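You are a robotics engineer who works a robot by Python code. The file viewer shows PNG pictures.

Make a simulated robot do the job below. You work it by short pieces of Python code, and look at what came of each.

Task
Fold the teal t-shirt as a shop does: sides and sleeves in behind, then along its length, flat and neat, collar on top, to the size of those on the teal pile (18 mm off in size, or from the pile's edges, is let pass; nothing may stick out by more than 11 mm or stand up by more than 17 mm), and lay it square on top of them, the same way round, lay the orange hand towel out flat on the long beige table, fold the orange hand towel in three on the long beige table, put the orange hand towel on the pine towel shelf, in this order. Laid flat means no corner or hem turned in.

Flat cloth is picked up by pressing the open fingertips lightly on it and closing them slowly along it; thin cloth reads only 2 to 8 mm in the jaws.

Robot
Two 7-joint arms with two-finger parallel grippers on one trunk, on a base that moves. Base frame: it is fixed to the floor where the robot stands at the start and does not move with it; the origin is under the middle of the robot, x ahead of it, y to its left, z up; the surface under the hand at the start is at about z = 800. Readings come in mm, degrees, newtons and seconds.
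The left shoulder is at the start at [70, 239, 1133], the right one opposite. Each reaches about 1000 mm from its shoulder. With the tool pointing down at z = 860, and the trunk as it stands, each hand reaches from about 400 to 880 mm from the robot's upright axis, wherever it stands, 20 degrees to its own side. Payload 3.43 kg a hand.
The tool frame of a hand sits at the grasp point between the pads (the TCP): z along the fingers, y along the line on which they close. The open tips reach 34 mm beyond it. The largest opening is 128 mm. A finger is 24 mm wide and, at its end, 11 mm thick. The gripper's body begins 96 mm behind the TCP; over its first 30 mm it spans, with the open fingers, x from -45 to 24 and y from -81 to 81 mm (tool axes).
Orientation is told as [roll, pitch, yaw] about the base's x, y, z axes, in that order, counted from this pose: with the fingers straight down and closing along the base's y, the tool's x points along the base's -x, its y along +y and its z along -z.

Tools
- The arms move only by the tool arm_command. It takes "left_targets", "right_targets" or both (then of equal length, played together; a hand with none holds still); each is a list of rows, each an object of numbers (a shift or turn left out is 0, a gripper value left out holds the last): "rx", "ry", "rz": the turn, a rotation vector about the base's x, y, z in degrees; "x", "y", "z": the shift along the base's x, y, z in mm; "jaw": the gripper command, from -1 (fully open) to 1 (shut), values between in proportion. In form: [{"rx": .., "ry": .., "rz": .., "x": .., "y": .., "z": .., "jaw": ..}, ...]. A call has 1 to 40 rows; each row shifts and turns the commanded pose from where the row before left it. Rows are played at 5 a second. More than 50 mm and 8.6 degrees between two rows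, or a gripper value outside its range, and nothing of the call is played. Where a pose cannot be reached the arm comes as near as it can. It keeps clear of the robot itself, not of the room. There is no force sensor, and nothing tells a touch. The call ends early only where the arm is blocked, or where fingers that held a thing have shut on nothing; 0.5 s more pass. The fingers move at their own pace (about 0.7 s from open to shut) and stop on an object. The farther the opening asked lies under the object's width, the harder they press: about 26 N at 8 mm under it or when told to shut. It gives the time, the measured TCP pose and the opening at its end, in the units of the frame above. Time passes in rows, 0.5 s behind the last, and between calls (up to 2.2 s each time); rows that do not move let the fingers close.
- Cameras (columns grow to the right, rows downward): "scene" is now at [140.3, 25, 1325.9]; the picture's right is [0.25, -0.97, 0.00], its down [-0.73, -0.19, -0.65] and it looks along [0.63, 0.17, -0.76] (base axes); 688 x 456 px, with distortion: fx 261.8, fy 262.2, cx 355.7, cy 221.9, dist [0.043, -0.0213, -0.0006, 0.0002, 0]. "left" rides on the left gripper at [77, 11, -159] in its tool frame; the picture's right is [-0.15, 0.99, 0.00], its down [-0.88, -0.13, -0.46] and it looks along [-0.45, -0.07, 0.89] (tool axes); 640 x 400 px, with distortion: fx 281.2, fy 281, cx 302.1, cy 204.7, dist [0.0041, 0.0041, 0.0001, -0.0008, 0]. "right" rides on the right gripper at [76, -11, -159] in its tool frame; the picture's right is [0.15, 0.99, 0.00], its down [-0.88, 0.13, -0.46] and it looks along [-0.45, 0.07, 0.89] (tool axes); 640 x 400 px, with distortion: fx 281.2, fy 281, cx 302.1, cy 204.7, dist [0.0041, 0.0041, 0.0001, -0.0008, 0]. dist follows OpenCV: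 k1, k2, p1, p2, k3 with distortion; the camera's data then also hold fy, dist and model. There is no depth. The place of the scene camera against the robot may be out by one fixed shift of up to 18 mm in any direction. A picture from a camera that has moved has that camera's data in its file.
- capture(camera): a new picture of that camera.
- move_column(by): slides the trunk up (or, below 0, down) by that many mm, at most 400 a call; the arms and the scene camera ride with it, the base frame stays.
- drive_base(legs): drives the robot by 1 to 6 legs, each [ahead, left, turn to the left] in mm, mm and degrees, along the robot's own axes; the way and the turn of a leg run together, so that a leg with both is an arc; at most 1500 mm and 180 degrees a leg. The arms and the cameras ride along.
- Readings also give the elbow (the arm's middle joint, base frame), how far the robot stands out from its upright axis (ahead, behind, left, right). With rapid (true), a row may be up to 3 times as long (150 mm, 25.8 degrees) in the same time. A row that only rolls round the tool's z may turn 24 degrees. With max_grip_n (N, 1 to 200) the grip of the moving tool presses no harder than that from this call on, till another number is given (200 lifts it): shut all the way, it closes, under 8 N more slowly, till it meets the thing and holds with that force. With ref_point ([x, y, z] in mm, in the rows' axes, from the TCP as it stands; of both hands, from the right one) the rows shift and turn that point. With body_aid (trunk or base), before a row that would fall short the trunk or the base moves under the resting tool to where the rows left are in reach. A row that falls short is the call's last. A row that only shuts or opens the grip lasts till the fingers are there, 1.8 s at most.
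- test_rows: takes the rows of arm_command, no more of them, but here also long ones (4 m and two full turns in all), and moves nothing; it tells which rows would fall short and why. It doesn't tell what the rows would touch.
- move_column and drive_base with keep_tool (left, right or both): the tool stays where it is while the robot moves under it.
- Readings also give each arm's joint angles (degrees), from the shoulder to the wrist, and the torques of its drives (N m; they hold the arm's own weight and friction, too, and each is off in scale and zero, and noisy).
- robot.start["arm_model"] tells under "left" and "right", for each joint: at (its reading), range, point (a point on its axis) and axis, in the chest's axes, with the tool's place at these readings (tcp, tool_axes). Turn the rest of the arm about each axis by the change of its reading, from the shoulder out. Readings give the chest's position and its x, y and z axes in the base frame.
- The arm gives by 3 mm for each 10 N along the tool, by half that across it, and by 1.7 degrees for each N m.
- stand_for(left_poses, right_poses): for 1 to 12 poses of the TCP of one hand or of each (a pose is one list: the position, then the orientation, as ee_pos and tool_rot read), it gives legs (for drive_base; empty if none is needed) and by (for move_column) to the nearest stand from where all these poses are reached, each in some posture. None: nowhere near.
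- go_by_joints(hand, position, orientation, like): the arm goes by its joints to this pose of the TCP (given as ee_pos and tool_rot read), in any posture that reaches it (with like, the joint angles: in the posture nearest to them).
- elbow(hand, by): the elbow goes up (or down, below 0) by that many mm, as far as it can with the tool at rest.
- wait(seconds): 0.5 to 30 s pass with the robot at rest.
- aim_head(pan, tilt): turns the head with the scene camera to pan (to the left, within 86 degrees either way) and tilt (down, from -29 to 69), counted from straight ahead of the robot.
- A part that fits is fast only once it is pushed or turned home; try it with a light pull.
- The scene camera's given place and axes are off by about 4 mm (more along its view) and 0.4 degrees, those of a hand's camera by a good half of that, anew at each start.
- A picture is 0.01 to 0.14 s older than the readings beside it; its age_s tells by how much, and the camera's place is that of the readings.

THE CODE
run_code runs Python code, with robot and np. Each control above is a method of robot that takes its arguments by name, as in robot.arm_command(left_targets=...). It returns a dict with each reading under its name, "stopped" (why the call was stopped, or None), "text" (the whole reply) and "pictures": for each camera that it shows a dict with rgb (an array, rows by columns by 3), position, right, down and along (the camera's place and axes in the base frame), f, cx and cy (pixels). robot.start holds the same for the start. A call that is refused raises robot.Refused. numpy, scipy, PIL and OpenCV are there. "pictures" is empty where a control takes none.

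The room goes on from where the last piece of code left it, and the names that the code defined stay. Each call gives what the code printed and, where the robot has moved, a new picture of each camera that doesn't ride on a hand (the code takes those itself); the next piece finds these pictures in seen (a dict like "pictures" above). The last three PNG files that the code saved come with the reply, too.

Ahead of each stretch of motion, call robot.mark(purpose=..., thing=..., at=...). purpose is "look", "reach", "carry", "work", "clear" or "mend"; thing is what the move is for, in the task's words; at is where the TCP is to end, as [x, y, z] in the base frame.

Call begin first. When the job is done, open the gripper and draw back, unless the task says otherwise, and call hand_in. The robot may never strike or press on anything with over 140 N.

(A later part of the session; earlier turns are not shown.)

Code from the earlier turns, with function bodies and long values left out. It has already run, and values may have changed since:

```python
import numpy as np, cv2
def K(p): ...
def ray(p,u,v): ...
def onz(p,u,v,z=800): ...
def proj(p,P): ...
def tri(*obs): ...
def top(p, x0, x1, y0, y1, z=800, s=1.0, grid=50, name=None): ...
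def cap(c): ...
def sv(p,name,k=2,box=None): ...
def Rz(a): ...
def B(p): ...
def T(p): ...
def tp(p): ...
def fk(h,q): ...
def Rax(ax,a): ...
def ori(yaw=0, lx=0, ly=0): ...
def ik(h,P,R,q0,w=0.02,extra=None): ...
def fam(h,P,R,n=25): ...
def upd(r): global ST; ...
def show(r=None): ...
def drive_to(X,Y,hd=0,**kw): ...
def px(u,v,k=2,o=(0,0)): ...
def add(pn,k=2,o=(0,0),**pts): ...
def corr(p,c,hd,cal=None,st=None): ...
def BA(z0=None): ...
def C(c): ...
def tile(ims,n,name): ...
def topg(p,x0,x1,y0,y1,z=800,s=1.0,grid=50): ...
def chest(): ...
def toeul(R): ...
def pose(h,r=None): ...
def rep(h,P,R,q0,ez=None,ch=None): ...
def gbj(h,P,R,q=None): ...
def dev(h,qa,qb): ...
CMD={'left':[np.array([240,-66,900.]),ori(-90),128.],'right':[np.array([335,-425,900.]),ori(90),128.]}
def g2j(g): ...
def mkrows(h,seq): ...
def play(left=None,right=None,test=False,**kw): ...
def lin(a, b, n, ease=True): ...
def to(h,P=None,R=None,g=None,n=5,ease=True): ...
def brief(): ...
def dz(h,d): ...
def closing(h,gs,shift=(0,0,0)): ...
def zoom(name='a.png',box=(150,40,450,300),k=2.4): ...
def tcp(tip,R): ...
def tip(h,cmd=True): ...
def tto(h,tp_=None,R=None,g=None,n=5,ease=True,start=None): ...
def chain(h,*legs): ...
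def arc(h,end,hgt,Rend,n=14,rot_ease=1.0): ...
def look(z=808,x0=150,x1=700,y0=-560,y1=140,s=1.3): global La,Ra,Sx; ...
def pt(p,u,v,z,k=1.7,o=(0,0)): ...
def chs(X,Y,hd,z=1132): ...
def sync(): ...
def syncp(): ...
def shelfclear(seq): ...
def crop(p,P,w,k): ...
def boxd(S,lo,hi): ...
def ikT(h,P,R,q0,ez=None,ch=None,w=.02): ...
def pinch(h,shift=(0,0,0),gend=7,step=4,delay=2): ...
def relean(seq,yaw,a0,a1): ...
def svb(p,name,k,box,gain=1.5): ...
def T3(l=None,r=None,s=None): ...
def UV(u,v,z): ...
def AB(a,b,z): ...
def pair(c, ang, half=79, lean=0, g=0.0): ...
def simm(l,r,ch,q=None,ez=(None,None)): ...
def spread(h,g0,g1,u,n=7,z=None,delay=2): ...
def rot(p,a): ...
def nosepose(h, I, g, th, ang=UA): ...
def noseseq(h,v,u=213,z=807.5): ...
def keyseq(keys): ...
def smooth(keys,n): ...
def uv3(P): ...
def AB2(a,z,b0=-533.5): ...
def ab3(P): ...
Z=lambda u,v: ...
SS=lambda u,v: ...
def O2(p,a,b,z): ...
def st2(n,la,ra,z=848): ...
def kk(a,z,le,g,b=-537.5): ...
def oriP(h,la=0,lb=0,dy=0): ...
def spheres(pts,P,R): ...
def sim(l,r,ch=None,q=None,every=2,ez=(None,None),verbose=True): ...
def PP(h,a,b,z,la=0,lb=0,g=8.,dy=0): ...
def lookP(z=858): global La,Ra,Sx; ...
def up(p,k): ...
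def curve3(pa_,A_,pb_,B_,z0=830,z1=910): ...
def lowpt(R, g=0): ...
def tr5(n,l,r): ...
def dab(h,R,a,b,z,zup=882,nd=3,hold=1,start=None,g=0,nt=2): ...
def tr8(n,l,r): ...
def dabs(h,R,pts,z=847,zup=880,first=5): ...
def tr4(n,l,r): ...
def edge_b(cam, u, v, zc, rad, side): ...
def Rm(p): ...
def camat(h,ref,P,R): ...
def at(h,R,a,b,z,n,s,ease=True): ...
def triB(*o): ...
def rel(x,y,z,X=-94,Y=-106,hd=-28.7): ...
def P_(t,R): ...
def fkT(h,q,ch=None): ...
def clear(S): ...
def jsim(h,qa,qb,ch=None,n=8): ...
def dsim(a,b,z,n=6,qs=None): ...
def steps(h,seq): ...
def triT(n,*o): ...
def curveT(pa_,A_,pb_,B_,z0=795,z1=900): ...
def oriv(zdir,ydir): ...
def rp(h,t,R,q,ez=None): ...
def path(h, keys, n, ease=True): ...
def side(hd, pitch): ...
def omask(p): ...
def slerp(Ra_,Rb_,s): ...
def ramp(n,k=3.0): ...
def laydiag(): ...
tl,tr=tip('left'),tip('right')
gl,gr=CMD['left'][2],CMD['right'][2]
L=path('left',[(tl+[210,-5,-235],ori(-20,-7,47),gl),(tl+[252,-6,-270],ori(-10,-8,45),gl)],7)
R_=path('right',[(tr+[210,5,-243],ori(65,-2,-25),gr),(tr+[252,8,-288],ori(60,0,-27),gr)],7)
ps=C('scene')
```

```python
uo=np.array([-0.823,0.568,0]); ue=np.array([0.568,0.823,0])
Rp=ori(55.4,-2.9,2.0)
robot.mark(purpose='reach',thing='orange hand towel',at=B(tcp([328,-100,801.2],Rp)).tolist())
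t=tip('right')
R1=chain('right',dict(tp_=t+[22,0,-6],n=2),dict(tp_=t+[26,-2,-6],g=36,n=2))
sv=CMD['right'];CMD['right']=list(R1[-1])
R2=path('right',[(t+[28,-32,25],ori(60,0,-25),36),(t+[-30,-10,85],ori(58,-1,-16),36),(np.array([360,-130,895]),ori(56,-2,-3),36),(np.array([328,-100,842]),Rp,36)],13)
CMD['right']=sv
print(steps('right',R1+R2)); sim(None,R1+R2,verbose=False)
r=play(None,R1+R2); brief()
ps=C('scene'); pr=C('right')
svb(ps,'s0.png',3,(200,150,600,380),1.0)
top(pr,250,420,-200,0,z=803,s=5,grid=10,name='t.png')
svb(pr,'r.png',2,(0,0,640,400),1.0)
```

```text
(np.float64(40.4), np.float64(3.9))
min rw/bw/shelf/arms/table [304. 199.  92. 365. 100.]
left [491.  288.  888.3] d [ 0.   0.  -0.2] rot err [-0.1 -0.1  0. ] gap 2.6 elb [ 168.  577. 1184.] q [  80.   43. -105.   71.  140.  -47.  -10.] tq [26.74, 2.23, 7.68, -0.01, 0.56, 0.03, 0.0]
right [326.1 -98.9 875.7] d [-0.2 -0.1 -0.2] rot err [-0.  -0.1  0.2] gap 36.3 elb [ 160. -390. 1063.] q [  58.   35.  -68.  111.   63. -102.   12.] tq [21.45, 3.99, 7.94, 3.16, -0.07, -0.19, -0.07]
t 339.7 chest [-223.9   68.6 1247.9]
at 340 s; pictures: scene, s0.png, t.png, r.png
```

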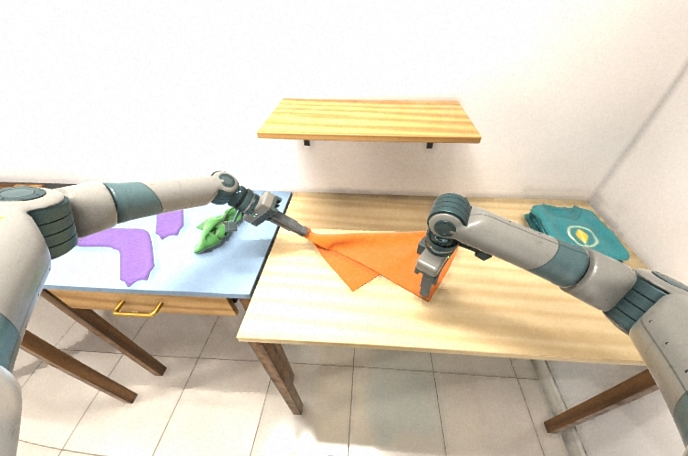

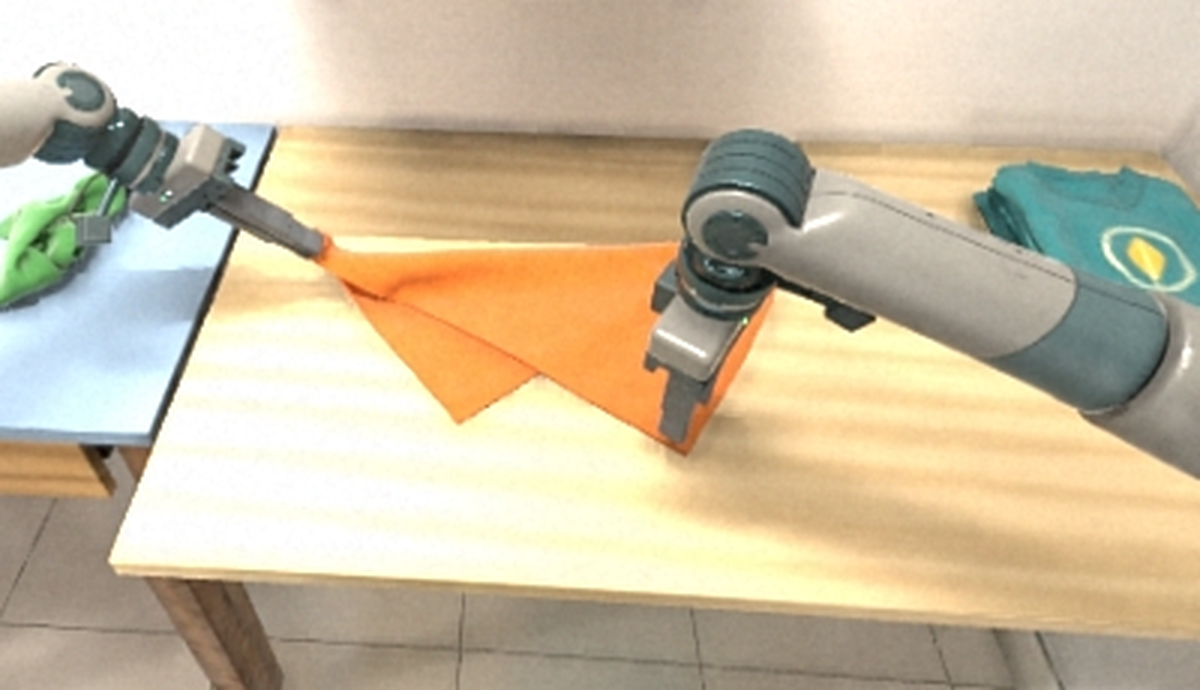

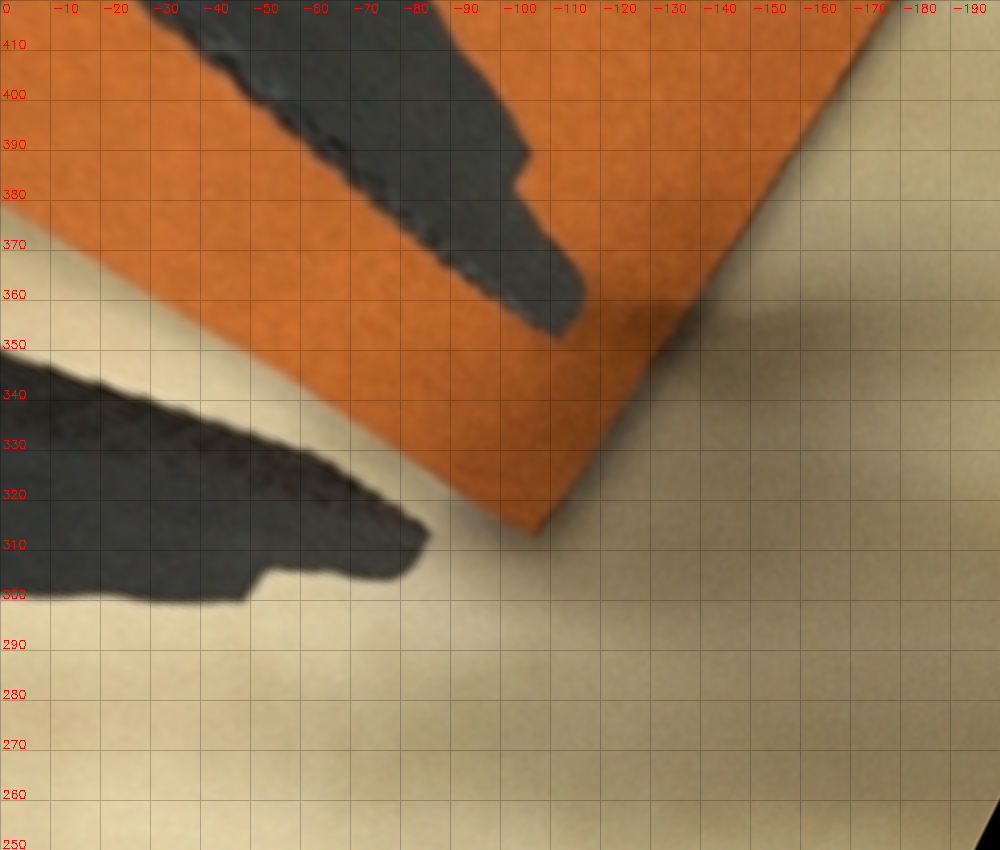

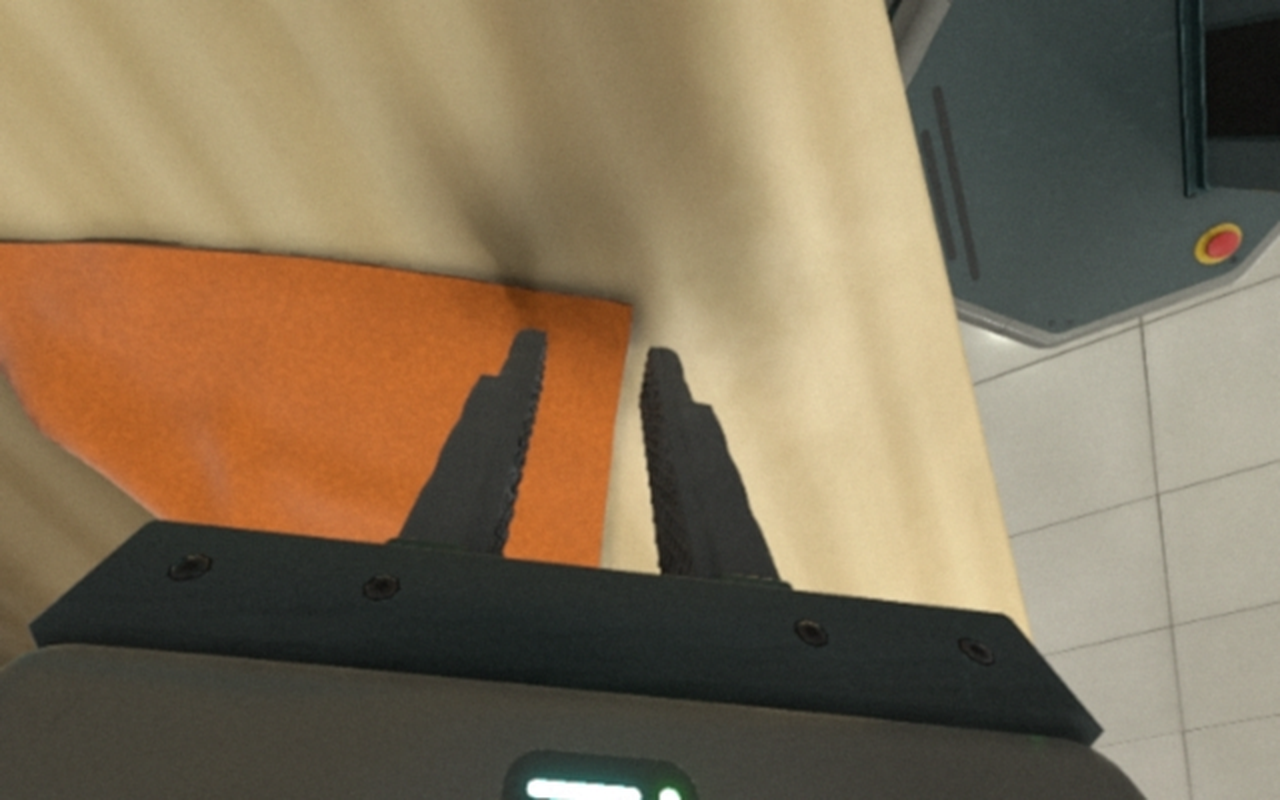

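```python
uo=np.array([-0.848,0.53,0]); ue=np.array([0.53,0.848,0])
Rp=ori(58,-3.0,1.9)
c=np.array([312.5,-106.5,801.2])+19*ue-9*uo
r=play(None,chain('right',dict(tp_=c+[0,0,7],R=Rp,n=3),dict(tp_=c,n=2)))
brief()
pa=C('right')
r=play(None,pinch('right',shift=-uo,gend=5,step=5))
brief()
pr=C('right')
svb(pa,'a.png',5,(220,110,400,240),1.3)
svb(pr,'r.png',5,(220,110,400,240),1.3)
svb(C('scene'),'s0.png',5,(350,220,500,330),1.0)
```

```text
left [490.8 288.1 888.6] d [-0.2  0.1  0.1] rot err [-0.1 -0.1  0. ] gap 2.6 elb [ 168.  577. 1184.] q [  80.   43. -105.   71.  140.  -47.  -10.] tq [25.96, 1.83, 7.74, -0.41, 0.59, 0.01, 0.0]
right [328.6 -95.  836.4] d [ 0.2 -1.   1.3] rot err [-0.1  0.1  0. ] gap 36.3 elb [ 154. -385. 1047.] q [ 56.  34. -70. 108.  59. -98.   8.] tq [19.83, 2.89, 6.51, 2.84, -0.11, 0.02, 0.0]
t 341.0 chest [-224.2   68.6 1247.9]
left [490.8 288.1 888.5] d [-0.2  0.1 -0. ] rot err [-0.1 -0.1  0. ] gap 2.6 elb [ 168.  577. 1184.] q [  80.   43. -105.   71.  140.  -47.  -10.] tq [26.56, 2.02, 7.83, -0.16, 0.56, 0.06, 0.06]
right [ 342.4 -103.3  837. ] d [ 0.8 -1.   1.9] rot err [ 0.2 -0.3  0.2] gap 6.9 elb [ 154. -388. 1050.] q [ 56.  34. -70. 106.  59. -97.   6.] tq [19.61, 3.92, 6.26, 2.63, -0.09, -0.19, -0.03]
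t 348.1 chest [-224.5   68.8 1247.9]
at 348 s; pictures: scene, a.png, r.png, s0.png
```

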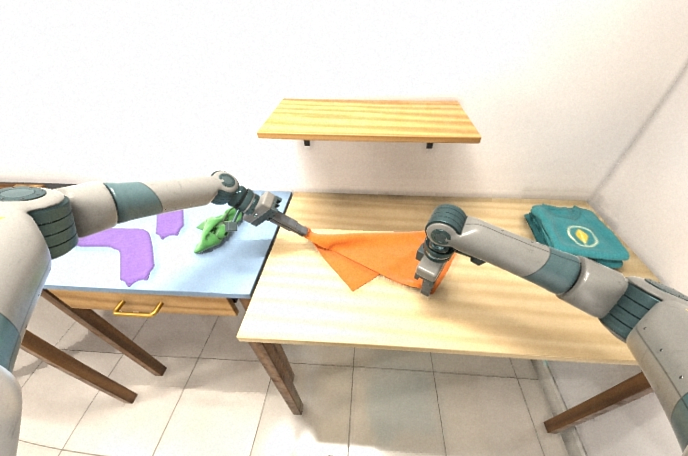

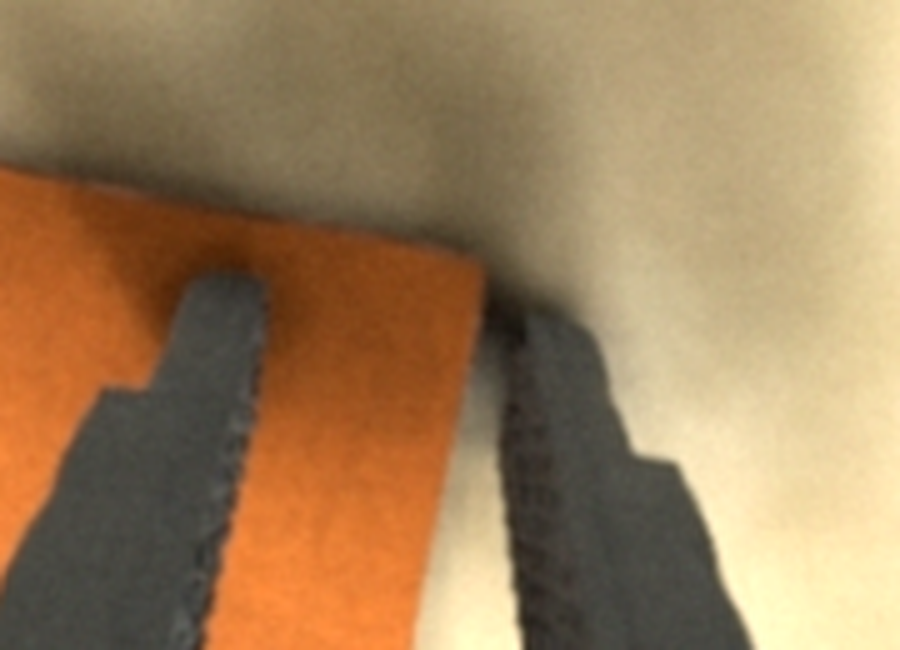

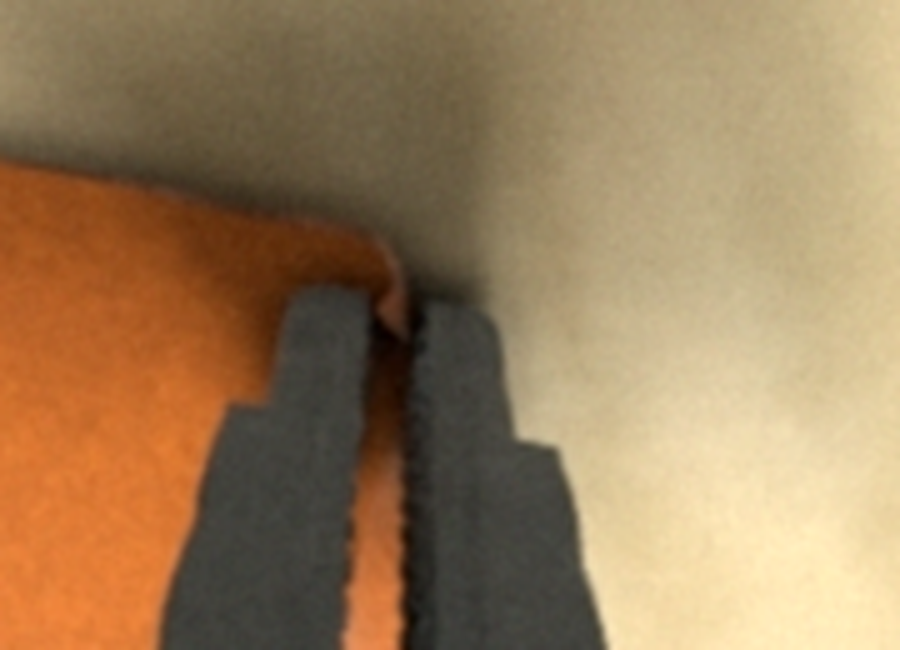

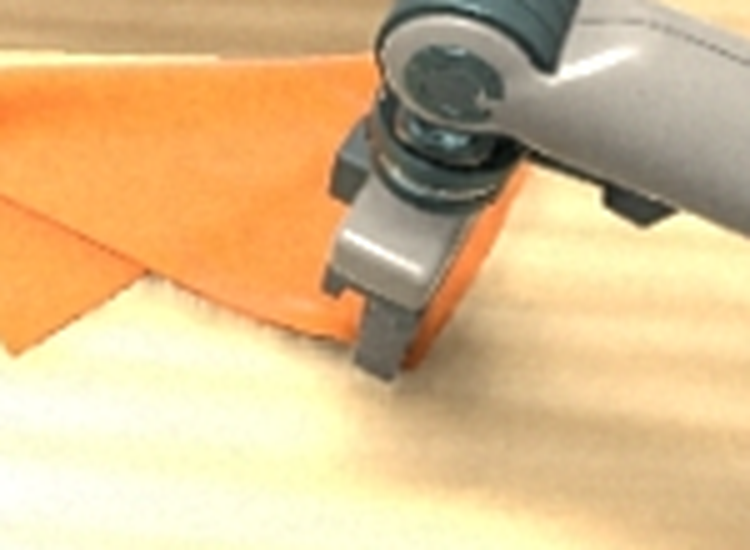

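```python
RLh=ori(55,-17,20); RRh=ori(88,-22,-8)
L=path('left',[(np.array([488,258,897]),ori(2,-11,41),0),(np.array([462,235,1005]),ori(28,-16,31),0),(np.array([488,213,1135]),RLh,0)],17)
R_=path('right',[(np.array([352,-105,860]),ori(62,-5,0),0),(np.array([415,-155,992]),ori(76,-14,-4),0),(np.array([488,-185,1135]),RRh,0)],17)
print(steps('left',L),steps('right',R_))
print([round(np.linalg.norm((a[0]+34*a[1][:,2])-(b[0]+34*b[1][:,2]))) for a,b in zip(L,R_)])
q=sim(L,R_,every=2)
```

```text
(np.float64(22.8), np.float64(4.3)) (np.float64(25.8), np.float64(3.0))
[401, 397, 392, 388, 386, 386, 388, 390, 393, 394, 395, 396, 397, 398, 398, 398, 398]
0  l q[81, 43, -105, 72, 139, -46, -8] e0 el[172, 576, 1187] r q[57, 34, -70, 106, 60, -97, 6] e0 el[160, -387, 1052] rw/bw/shelf/arms/table [343, 275, 113, 356, 104]
2  l q[86, 44, -110, 78, 137, -42, 5] e0 el[170, 584, 1215] r q[59, 35, -68, 108, 63, -99, 4] e0 el[165, -395, 1071] rw/bw/shelf/arms/table [336, 289, 101, 358, 127]
4  l q[94, 45, -118, 85, 134, -36, 21] e0 el[168, 588, 1257] r q[63, 37, -66, 110, 66, -100, -1] e0 el[169, -407, 1095] rw/bw/shelf/arms/table [326, 303, 82, 358, 161]
6  l q[104, 44, -126, 93, 131, -32, 38] e0 el[165, 585, 1310] r q[66, 40, -63, 110, 68, -99, -8] e0 el[168, -423, 1120] rw/bw/shelf/arms/table [313, 313, 66, 362, 202]
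8  l q[114, 41, -134, 98, 129, -29, 53] e0 el[161, 570, 1367] r q[70, 42, -61, 109, 70, -99, -16] e0 el[166, -436, 1143] rw/bw/shelf/arms/table [300, 319, 59, 368, 246]
10  l q[122, 37, -140, 100, 131, -29, 66] e0 el[157, 546, 1416] r q[73, 43, -60, 107, 71, -98, -23] e0 el[168, -441, 1165] rw/bw/shelf/arms/table [295, 316, 57, 371, 290]
12  l q[128, 32, -142, 99, 134, -31, 76] e0 el[152, 520, 1457] r q[77, 43, -58, 103, 73, -99, -29] e0 el[172, -442, 1187] rw/bw/shelf/arms/table [294, 307, 62, 370, 313]
14  l q[132, 28, -143, 95, 138, -36, 84] e0 el[148, 491, 1488] r q[81, 42, -57, 99, 74, -99, -36] e0 el[178, -439, 1209] rw/bw/shelf/arms/table [297, 293, 61, 359, 331]
16  l q[134, 26, -143, 92, 140, -39, 87] e0 el[147, 476, 1501] r q[82, 42, -56, 96, 75, -99, -40] e0 el[182, -436, 1221] rw/bw/shelf/arms/table [300, 283, 53, 354, 340]
at 348 s; pictures: none, as the robot has not moved
```

```python
robot.mark(purpose='work',thing='orange hand towel',at=B(R_[-1][0]).tolist())
r=play(L,R_); brief()
ps=C('scene'); pl=C('left'); pr=C('right')
svb(ps,'s0.png',4,(230,100,530,330),1.0)
svb(pl,'l.png',2,(0,0,640,400),1.0)
svb(pr,'r.png',2,(0,0,640,400),1.0)
```

```text
left [ 478.1  223.2 1165.5] d [-0.1 -1.2  0. ] rot err [ 0.2  0.  -0.2] gap 2.6 elb [ 156.  523. 1443.] q [ 125.   34. -125.   93.  120.  -50.  101.] tq [24.84, -3.73, 7.52, -4.17, 0.02, 0.45, -0.09]
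right [ 475.8 -191.  1165.4] d [ 0.5 -1.4 -0.8] rot err [ 0.1 -0.3 -0.3] gap 6.6 elb [ 177. -438. 1222.] q [ 82.  42. -56.  97.  74. -98. -39.] tq [24.09, 2.06, 8.19, 0.72, -0.32, 0.15, -0.02]
t 352.6 chest [-223.9   67.6 1247.2]
at 353 s; pictures: scene, s0.png, l.png, r.png
```

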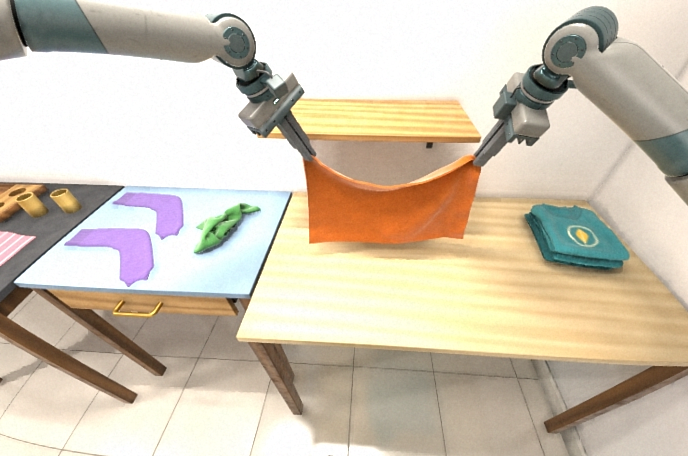

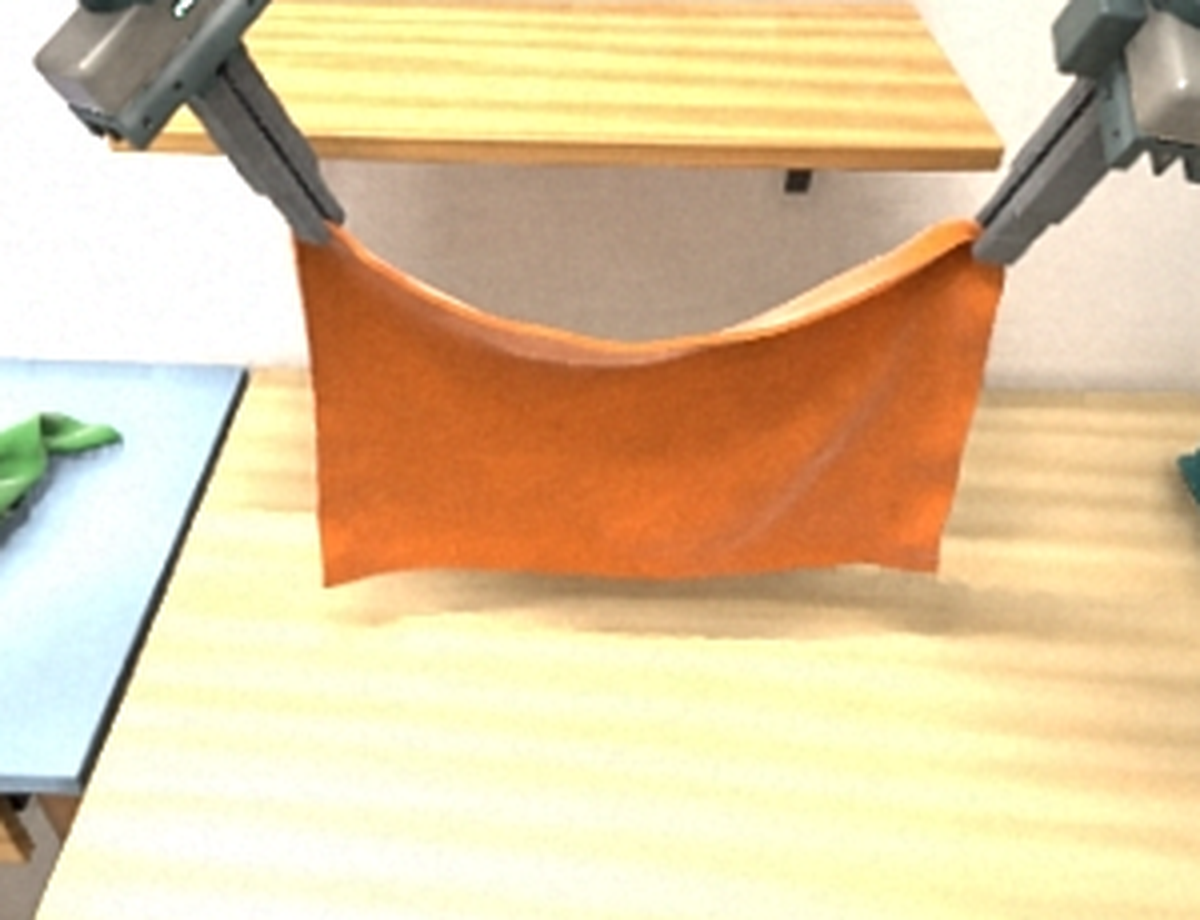

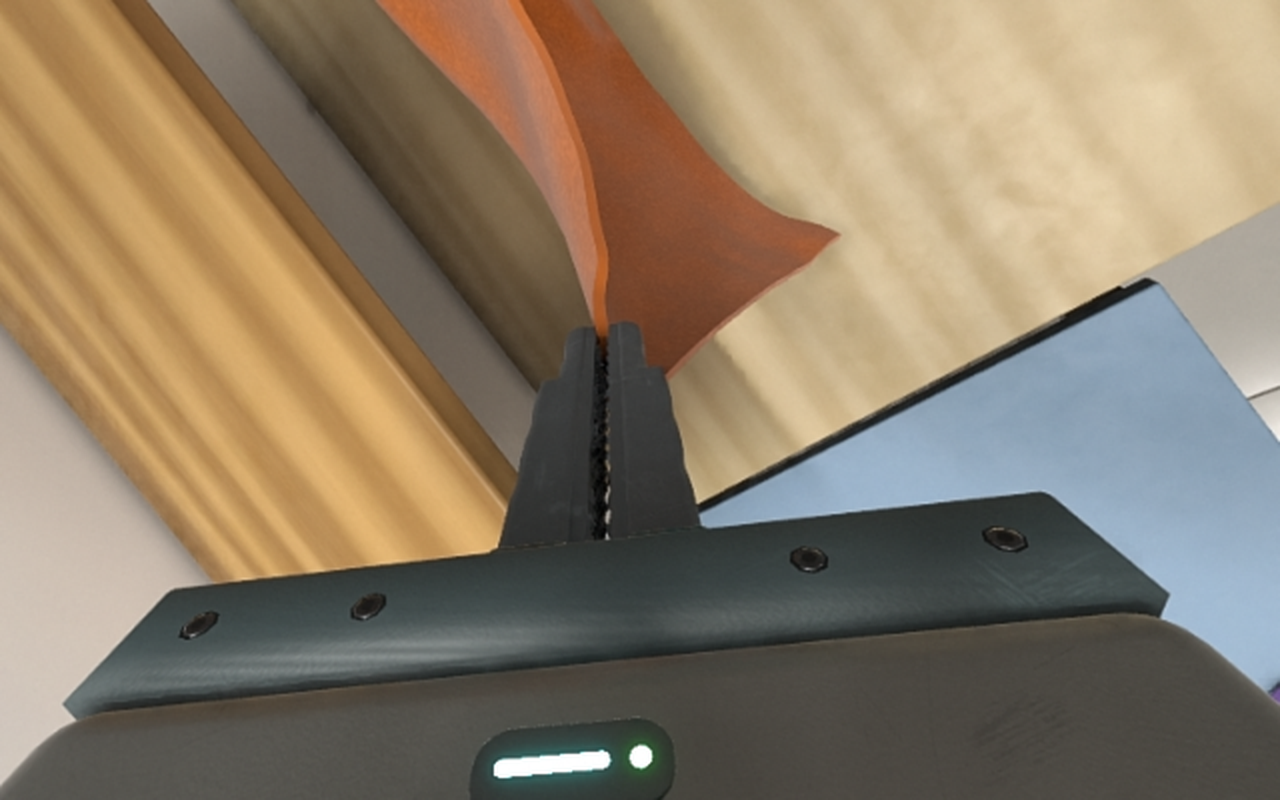

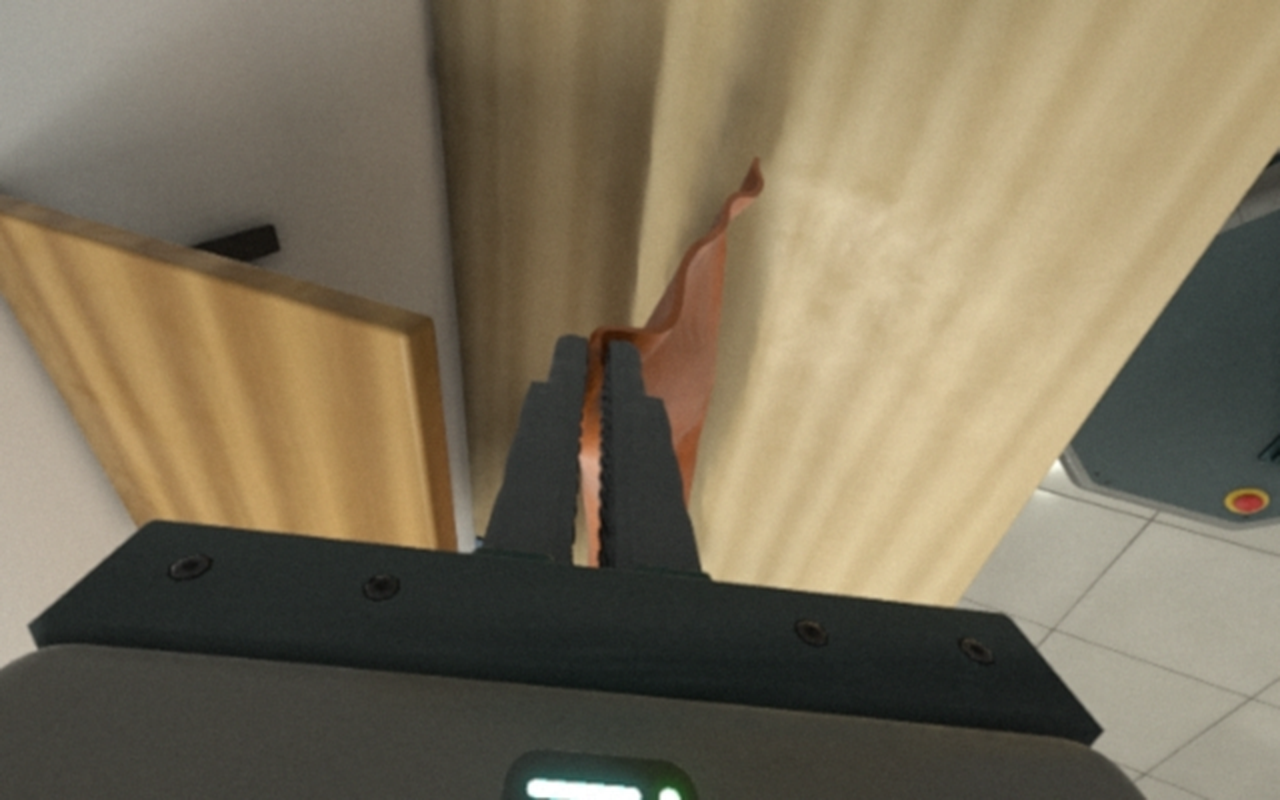

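```python
def s_(u,v): return (230+u/4,100+v/4)
triT('A',(pl,419,117.5),(ps,*s_(325,585)))
triT('D',(pr,378.5,79),(ps,*s_(938,572)))
def onx(p,u,v,x):
    d=ray(p,u,v); o=np.array(p['position']); 
    return o+d*(x-o[0])/d[0]
svb(ps,'s0.png',10,(440,135,510,195),1.0)
svb(ps,'s1.png',10,(285,130,355,190),1.0)
svb(pr,'r.png',7,(250,130,380,230),1.6)
```

```text
A [439.  234.9 864.3] [[-1.1, -0.7], [-0.6, 0.1]]
D [ 482.3 -224.2  864.4] [[2.9, -2.7], [-1.4, -1.0]]
at 353 s; pictures: s0.png, s1.png, r.png
```

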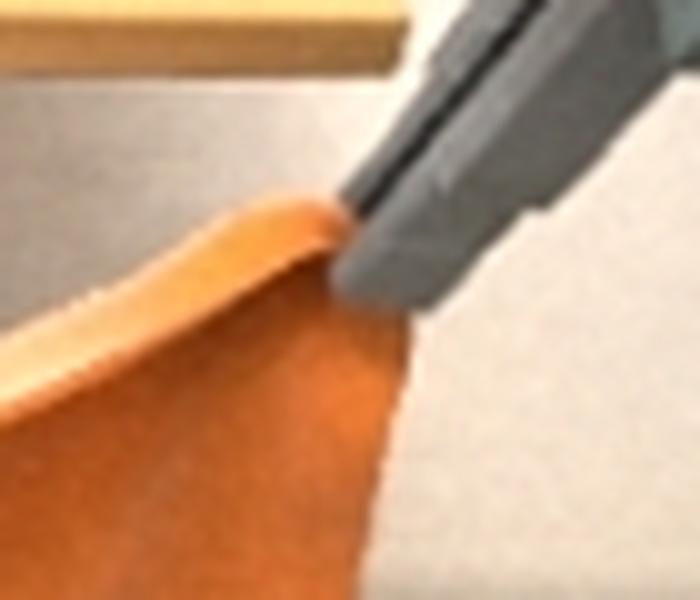

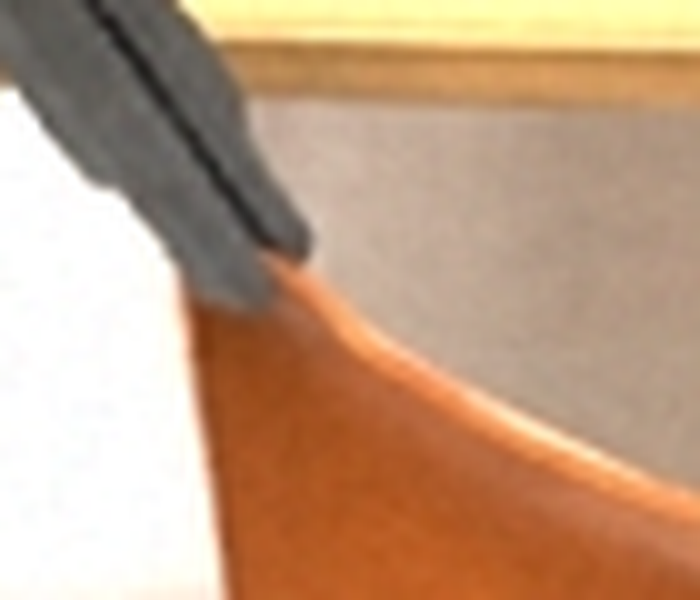

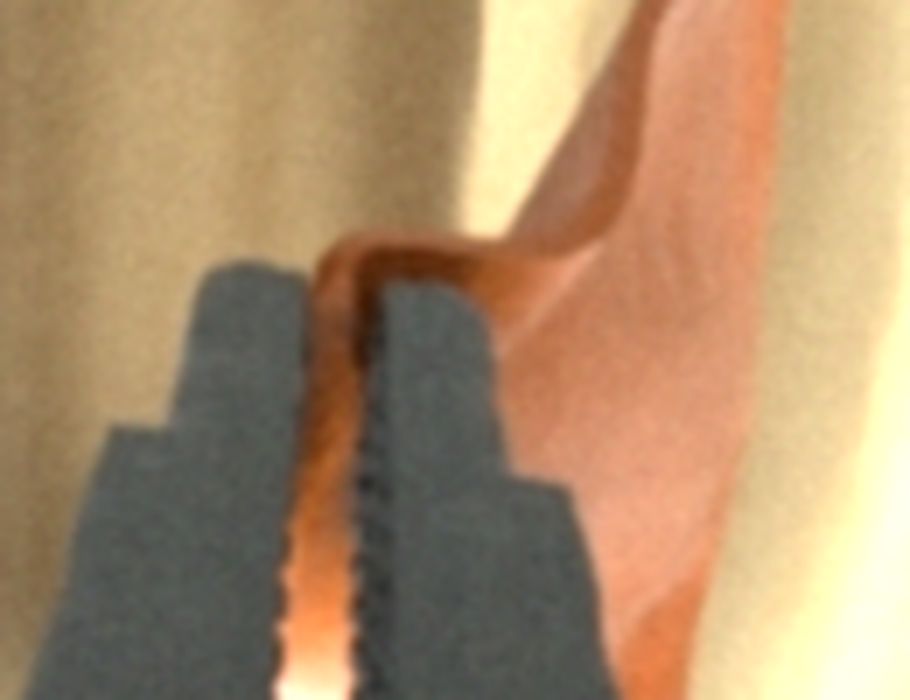

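```python
RL1=ori(60,-36,14); RR1=ori(90,-38,-8)
RL2=ori(52,-24,24); RR2=ori(90,-28,-8)
L1=path('left',[(np.array([500,221,1112]),slerp(RLh,RL1,.6),0),(np.array([533,226,1090]),RL1,0)],7)
R1=path('right',[(np.array([500,-193,1112]),slerp(RRh,RR1,.6),0),(np.array([533,-198,1090]),RR1,0)],7)
sv={h:CMD[h] for h in CMD}; CMD['left']=list(L1[-1]); CMD['right']=list(R1[-1])
kp=[(470,1052,.15),(385,978,.4),(290,885,.75),(214,826,1)]
L2=path('left',[(np.array([x,226,z]),slerp(RL1,RL2,s),0) for x,z,s in kp],18)
R2=path('right',[(np.array([x,-198,z]),slerp(RR1,RR2,s),0) for x,z,s in kp],18)
CMD.update(sv)
print(steps('left',L1+L2),steps('right',R1+R2))
q=sim(L1+L2,R1+R2,every=2)
play(L1+L2,R1+R2,test=True);
```

```text
(np.float64(25.8), np.float64(3.9)) (np.float64(25.8), np.float64(3.5))
0  l q[125, 34, -125, 94, 118, -49, 102] e0 el[158, 524, 1442] r q[82, 42, -56, 98, 74, -98, -39] e0 el[180, -440, 1218] rw/bw/shelf/arms/table [296, 286, 53, 354, 337]
2  l q[127, 34, -130, 99, 108, -41, 112] e0 el[152, 525, 1452] r q[79, 45, -56, 103, 69, -93, -39] e0 el[166, -455, 1202] rw/bw/shelf/arms/table [281, 297, 51, 355, 326]
4  l q[127, 33, -134, 103, 90, -35, 129] e0 el[156, 518, 1451] r q[75, 46, -57, 105, 62, -86, -39] e0 el[155, -463, 1183] rw/bw/shelf/arms/table [273, 296, 39, 353, 310]
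6  l q[125, 32, -134, 102, 80, -34, 137] e0 el[166, 512, 1442] r q[74, 46, -57, 104, 59, -82, -40] e0 el[154, -462, 1174] rw/bw/shelf/arms/table [274, 278, 29, 352, 301]
8  l q[125, 34, -134, 107, 76, -34, 142] e0 el[161, 523, 1438] r q[72, 48, -57, 108, 58, -83, -38] e0 el[142, -473, 1168] rw/bw/shelf/arms/table [263, 300, 55, 354, 296]
10  l q[123, 37, -134, 115, 67, -36, 150] e0 el[154, 546, 1421] r q[68, 52, -58, 116, 58, -83, -33] e0 el[118, -492, 1156] rw/bw/shelf/arms/table [244, 343, 91, 359, 288]
12  l q[119, 41, -133, 121, 58, -39, 156] e0 el[152, 566, 1395] r q[64, 55, -58, 123, 56, -82, -29] e0 el[94, -507, 1144] rw/bw/shelf/arms/table [229, 383, 125, 363, 268]
14  l q[115, 44, -132, 127, 50, -41, 160] e0 el[150, 583, 1365] r q[60, 58, -59, 128, 53, -81, -26] e0 el[71, -520, 1132] rw/bw/shelf/arms/table [216, 420, 161, 368, 233]
16  l q[109, 46, -131, 131, 42, -43, 164] e0 el[148, 597, 1331] r q[55, 60, -61, 133, 49, -79, -22] e0 el[49, -529, 1121] rw/bw/shelf/arms/table [207, 454, 200, 374, 198]
18  l q[103, 48, -131, 134, 34, -45, 166] e0 el[144, 608, 1296] r q[50, 62, -63, 137, 44, -78, -19] e0 el[27, -537, 1109] rw/bw/shelf/arms/table [199, 486, 242, 380, 162]
20  l q[97, 50, -131, 137, 27, -47, 168] e0 el[138, 618, 1261] r q[44, 64, -65, 140, 38, -76, -16] e0 el[5, -543, 1099] rw/bw/shelf/arms/table [193, 520, 287, 385, 129]
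22  l q[90, 52, -132, 140, 19, -48, 169] e0 el[128, 627, 1227] r q[38, 65, -68, 143, 32, -75, -13] e0 el[-17, -549, 1091] rw/bw/shelf/arms/table [187, 557, 333, 391, 102]
24  l q[87, 52, -132, 141, 15, -49, 170] e0 el[122, 630, 1210] r q[35, 66, -69, 144, 28, -74, -12] e0 el[-28, -551, 1086] rw/bw/shelf/arms/table [185, 576, 357, 394, 95]
every row is in reach
at 355 s; pictures: scene
```

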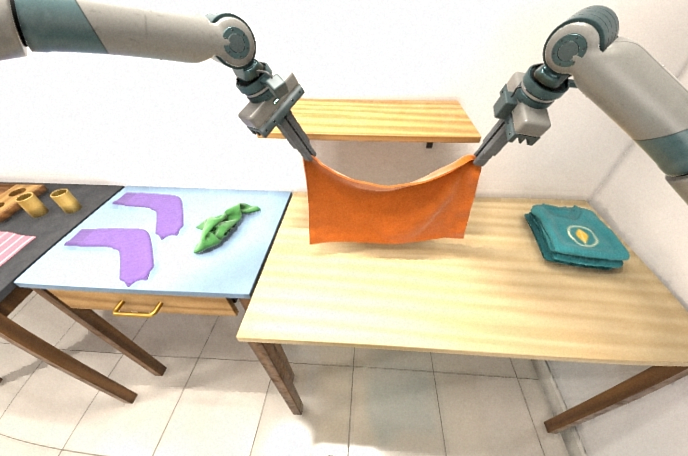

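```python
robot.mark(purpose='work',thing='orange hand towel',at=B(R2[-1][0]).tolist())
r=play(L1,R1); brief()
ps=C('scene'); pl=C('left'); pr=C('right')
svb(ps,'s0.png',4,(230,100,530,330),1.0)
svb(pl,'l.png',2,(0,0,640,400),1.0)
svb(pr,'r.png',2,(0,0,640,400),1.0)
```

```text
left [ 513.3  232.8 1116.5] d [ 0.1 -0.9 -0.1] rot err [-0.   0.   0.1] gap 2.6 elb [ 168.  540. 1400.] q [ 118.   36. -122.  103.   77.  -43.  135.] tq [24.8, -2.88, 8.44, -2.85, -0.54, 0.26, -0.01]
right [ 512.4 -203.5 1115.7] d [ 0.3 -1.1 -0.8] rot err [-0.1 -0.1 -0.1] gap 6.6 elb [ 148. -463. 1176.] q [ 74.  46. -57. 104.  59. -82. -40.] tq [23.0, 4.0, 8.66, 1.31, -0.65, 0.44, -0.01]
t 357.0 chest [-223.7   67.7 1247.1]
at 357 s; pictures: scene, s0.png, l.png, r.png
```

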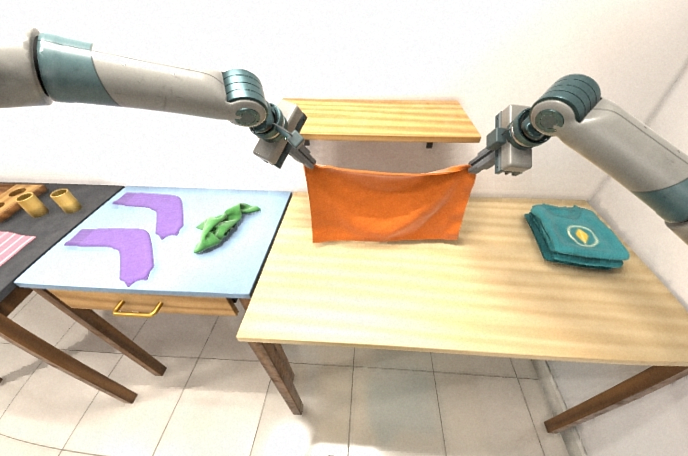

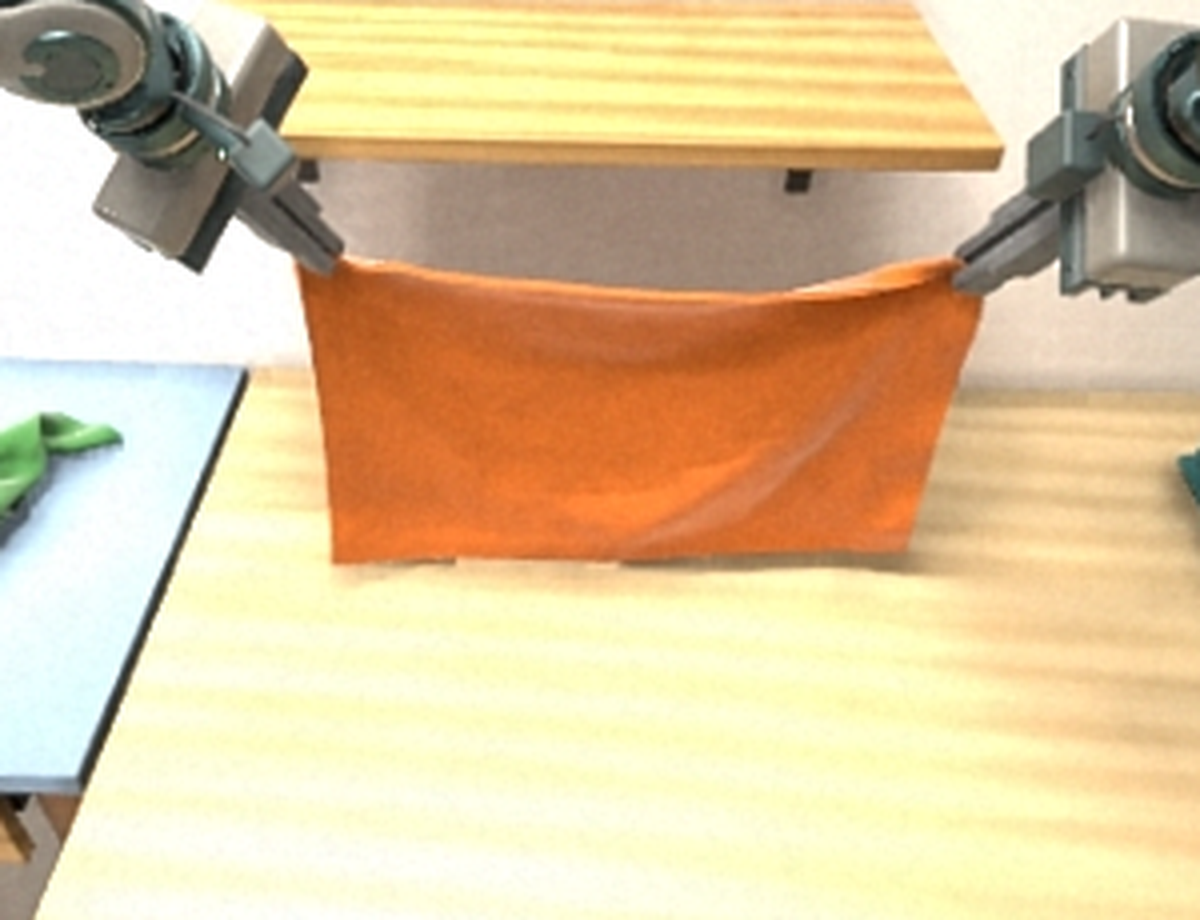

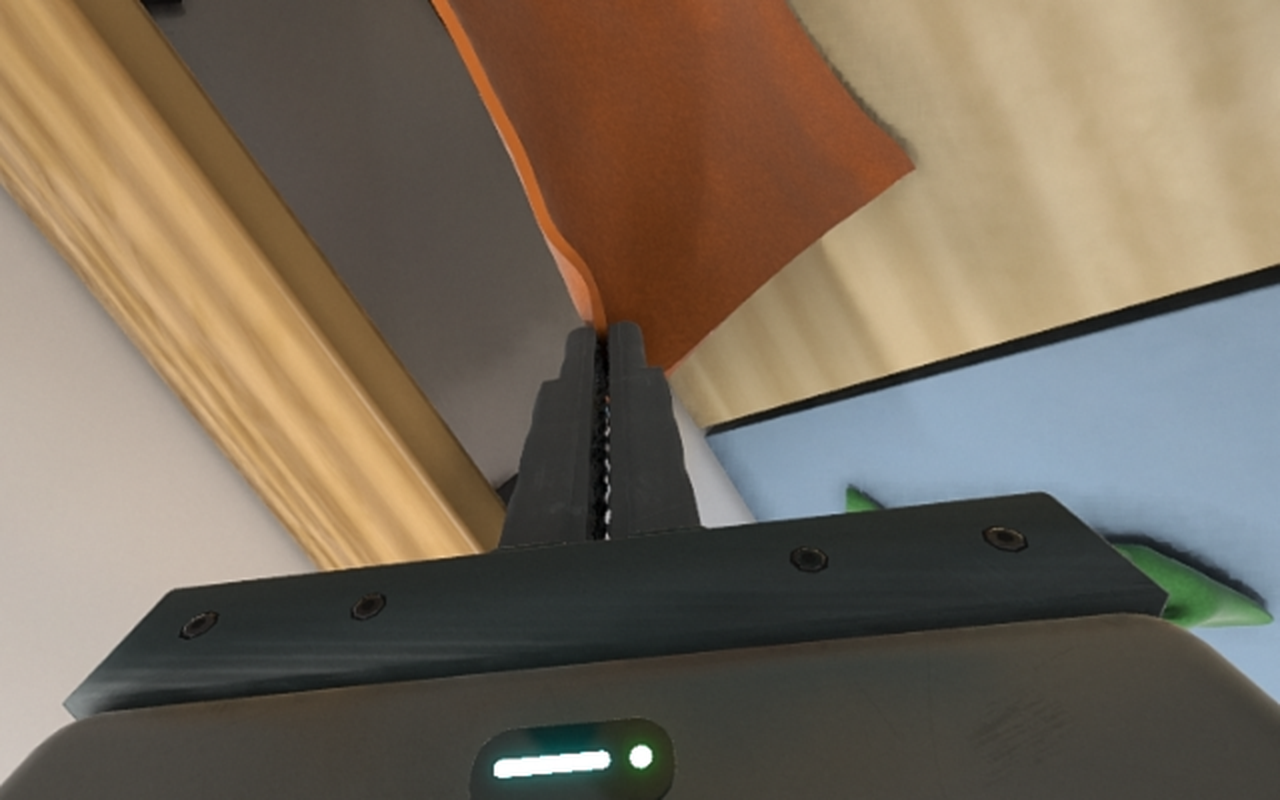

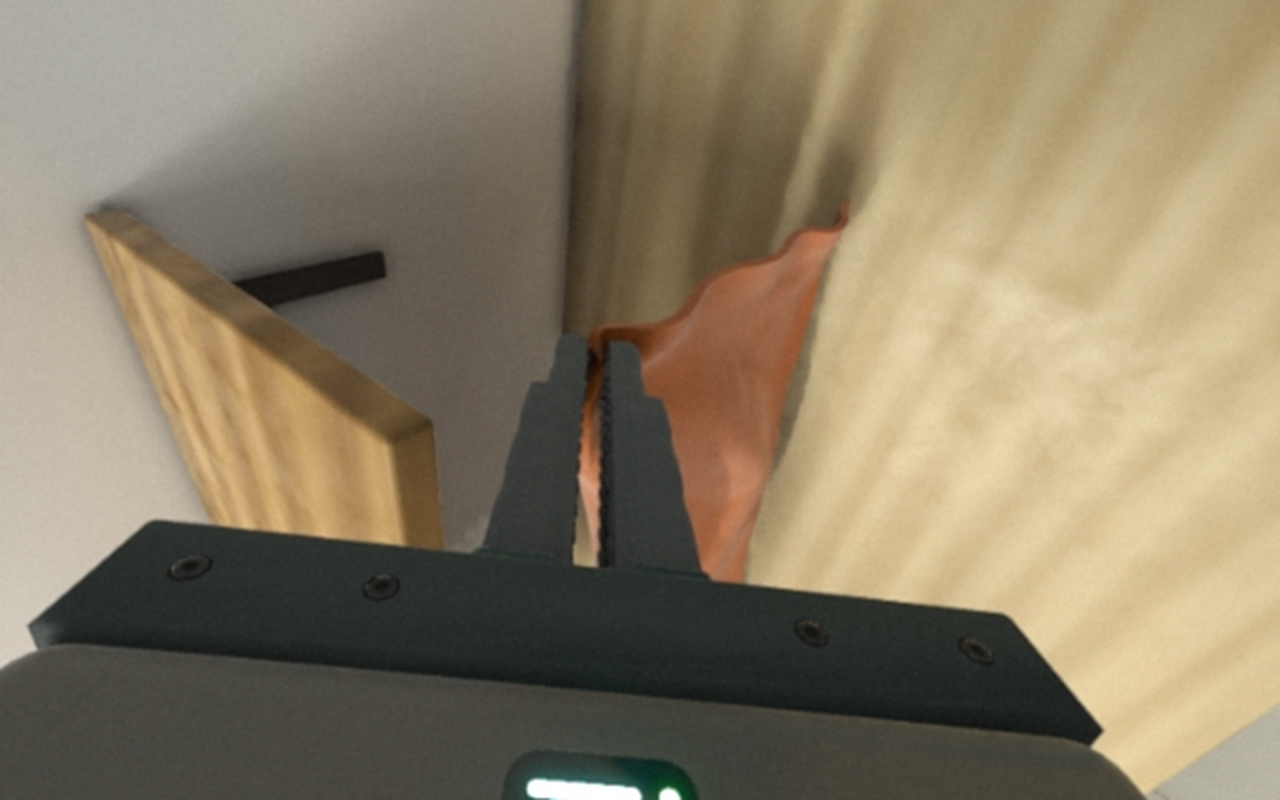

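```python
RL2=ori(50,-23,25); RR2=ori(90,-25,-8)
kp=[(490,1064,.1),(430,1034,.27),(365,985,.48)]
L2=path('left',[(np.array([x,226,z]),slerp(RL1,RL2,s),0) for x,z,s in kp],8)
R2=path('right',[(np.array([x,-198,z]),slerp(RR1,RR2,s),0) for x,z,s in kp],8)
print(steps('left',L2),steps('right',R2))
r=play(L2,R2); brief()
ps=C('scene'); pl=C('left'); pr=C('right')
svb(ps,'s0.png',4,(230,100,530,330),1.0)
svb(pl,'l.png',2,(0,0,640,400),1.0)
svb(pr,'r.png',2,(0,0,640,400),1.0)
```

```text
(np.float64(32.7), np.float64(1.5)) (np.float64(32.6), np.float64(1.1))
left [ 348.3  236.2 1013.3] d [-0.  -0.7  0.7] rot err [-0.1 -0.   0.2] gap 2.6 elb [ 130.  618. 1311.] q [ 105.   50. -117.  130.   54.  -50.  150.] tq [19.58, -2.91, 7.63, -0.07, -0.54, 0.13, 0.0]
right [ 346.9 -204.  1013.3] d [-0.3 -1.5 -0.3] rot err [ 0.  -0.2  0.1] gap 6.6 elb [  60. -524. 1140.] q [ 60.  59. -58. 131.  56. -83. -25.] tq [16.87, 7.66, 8.1, 1.32, -0.49, 0.06, 0.0]
t 361.6 chest [-225.1   67.6 1248.1]
at 362 s; pictures: scene, s0.png, l.png, r.png
```

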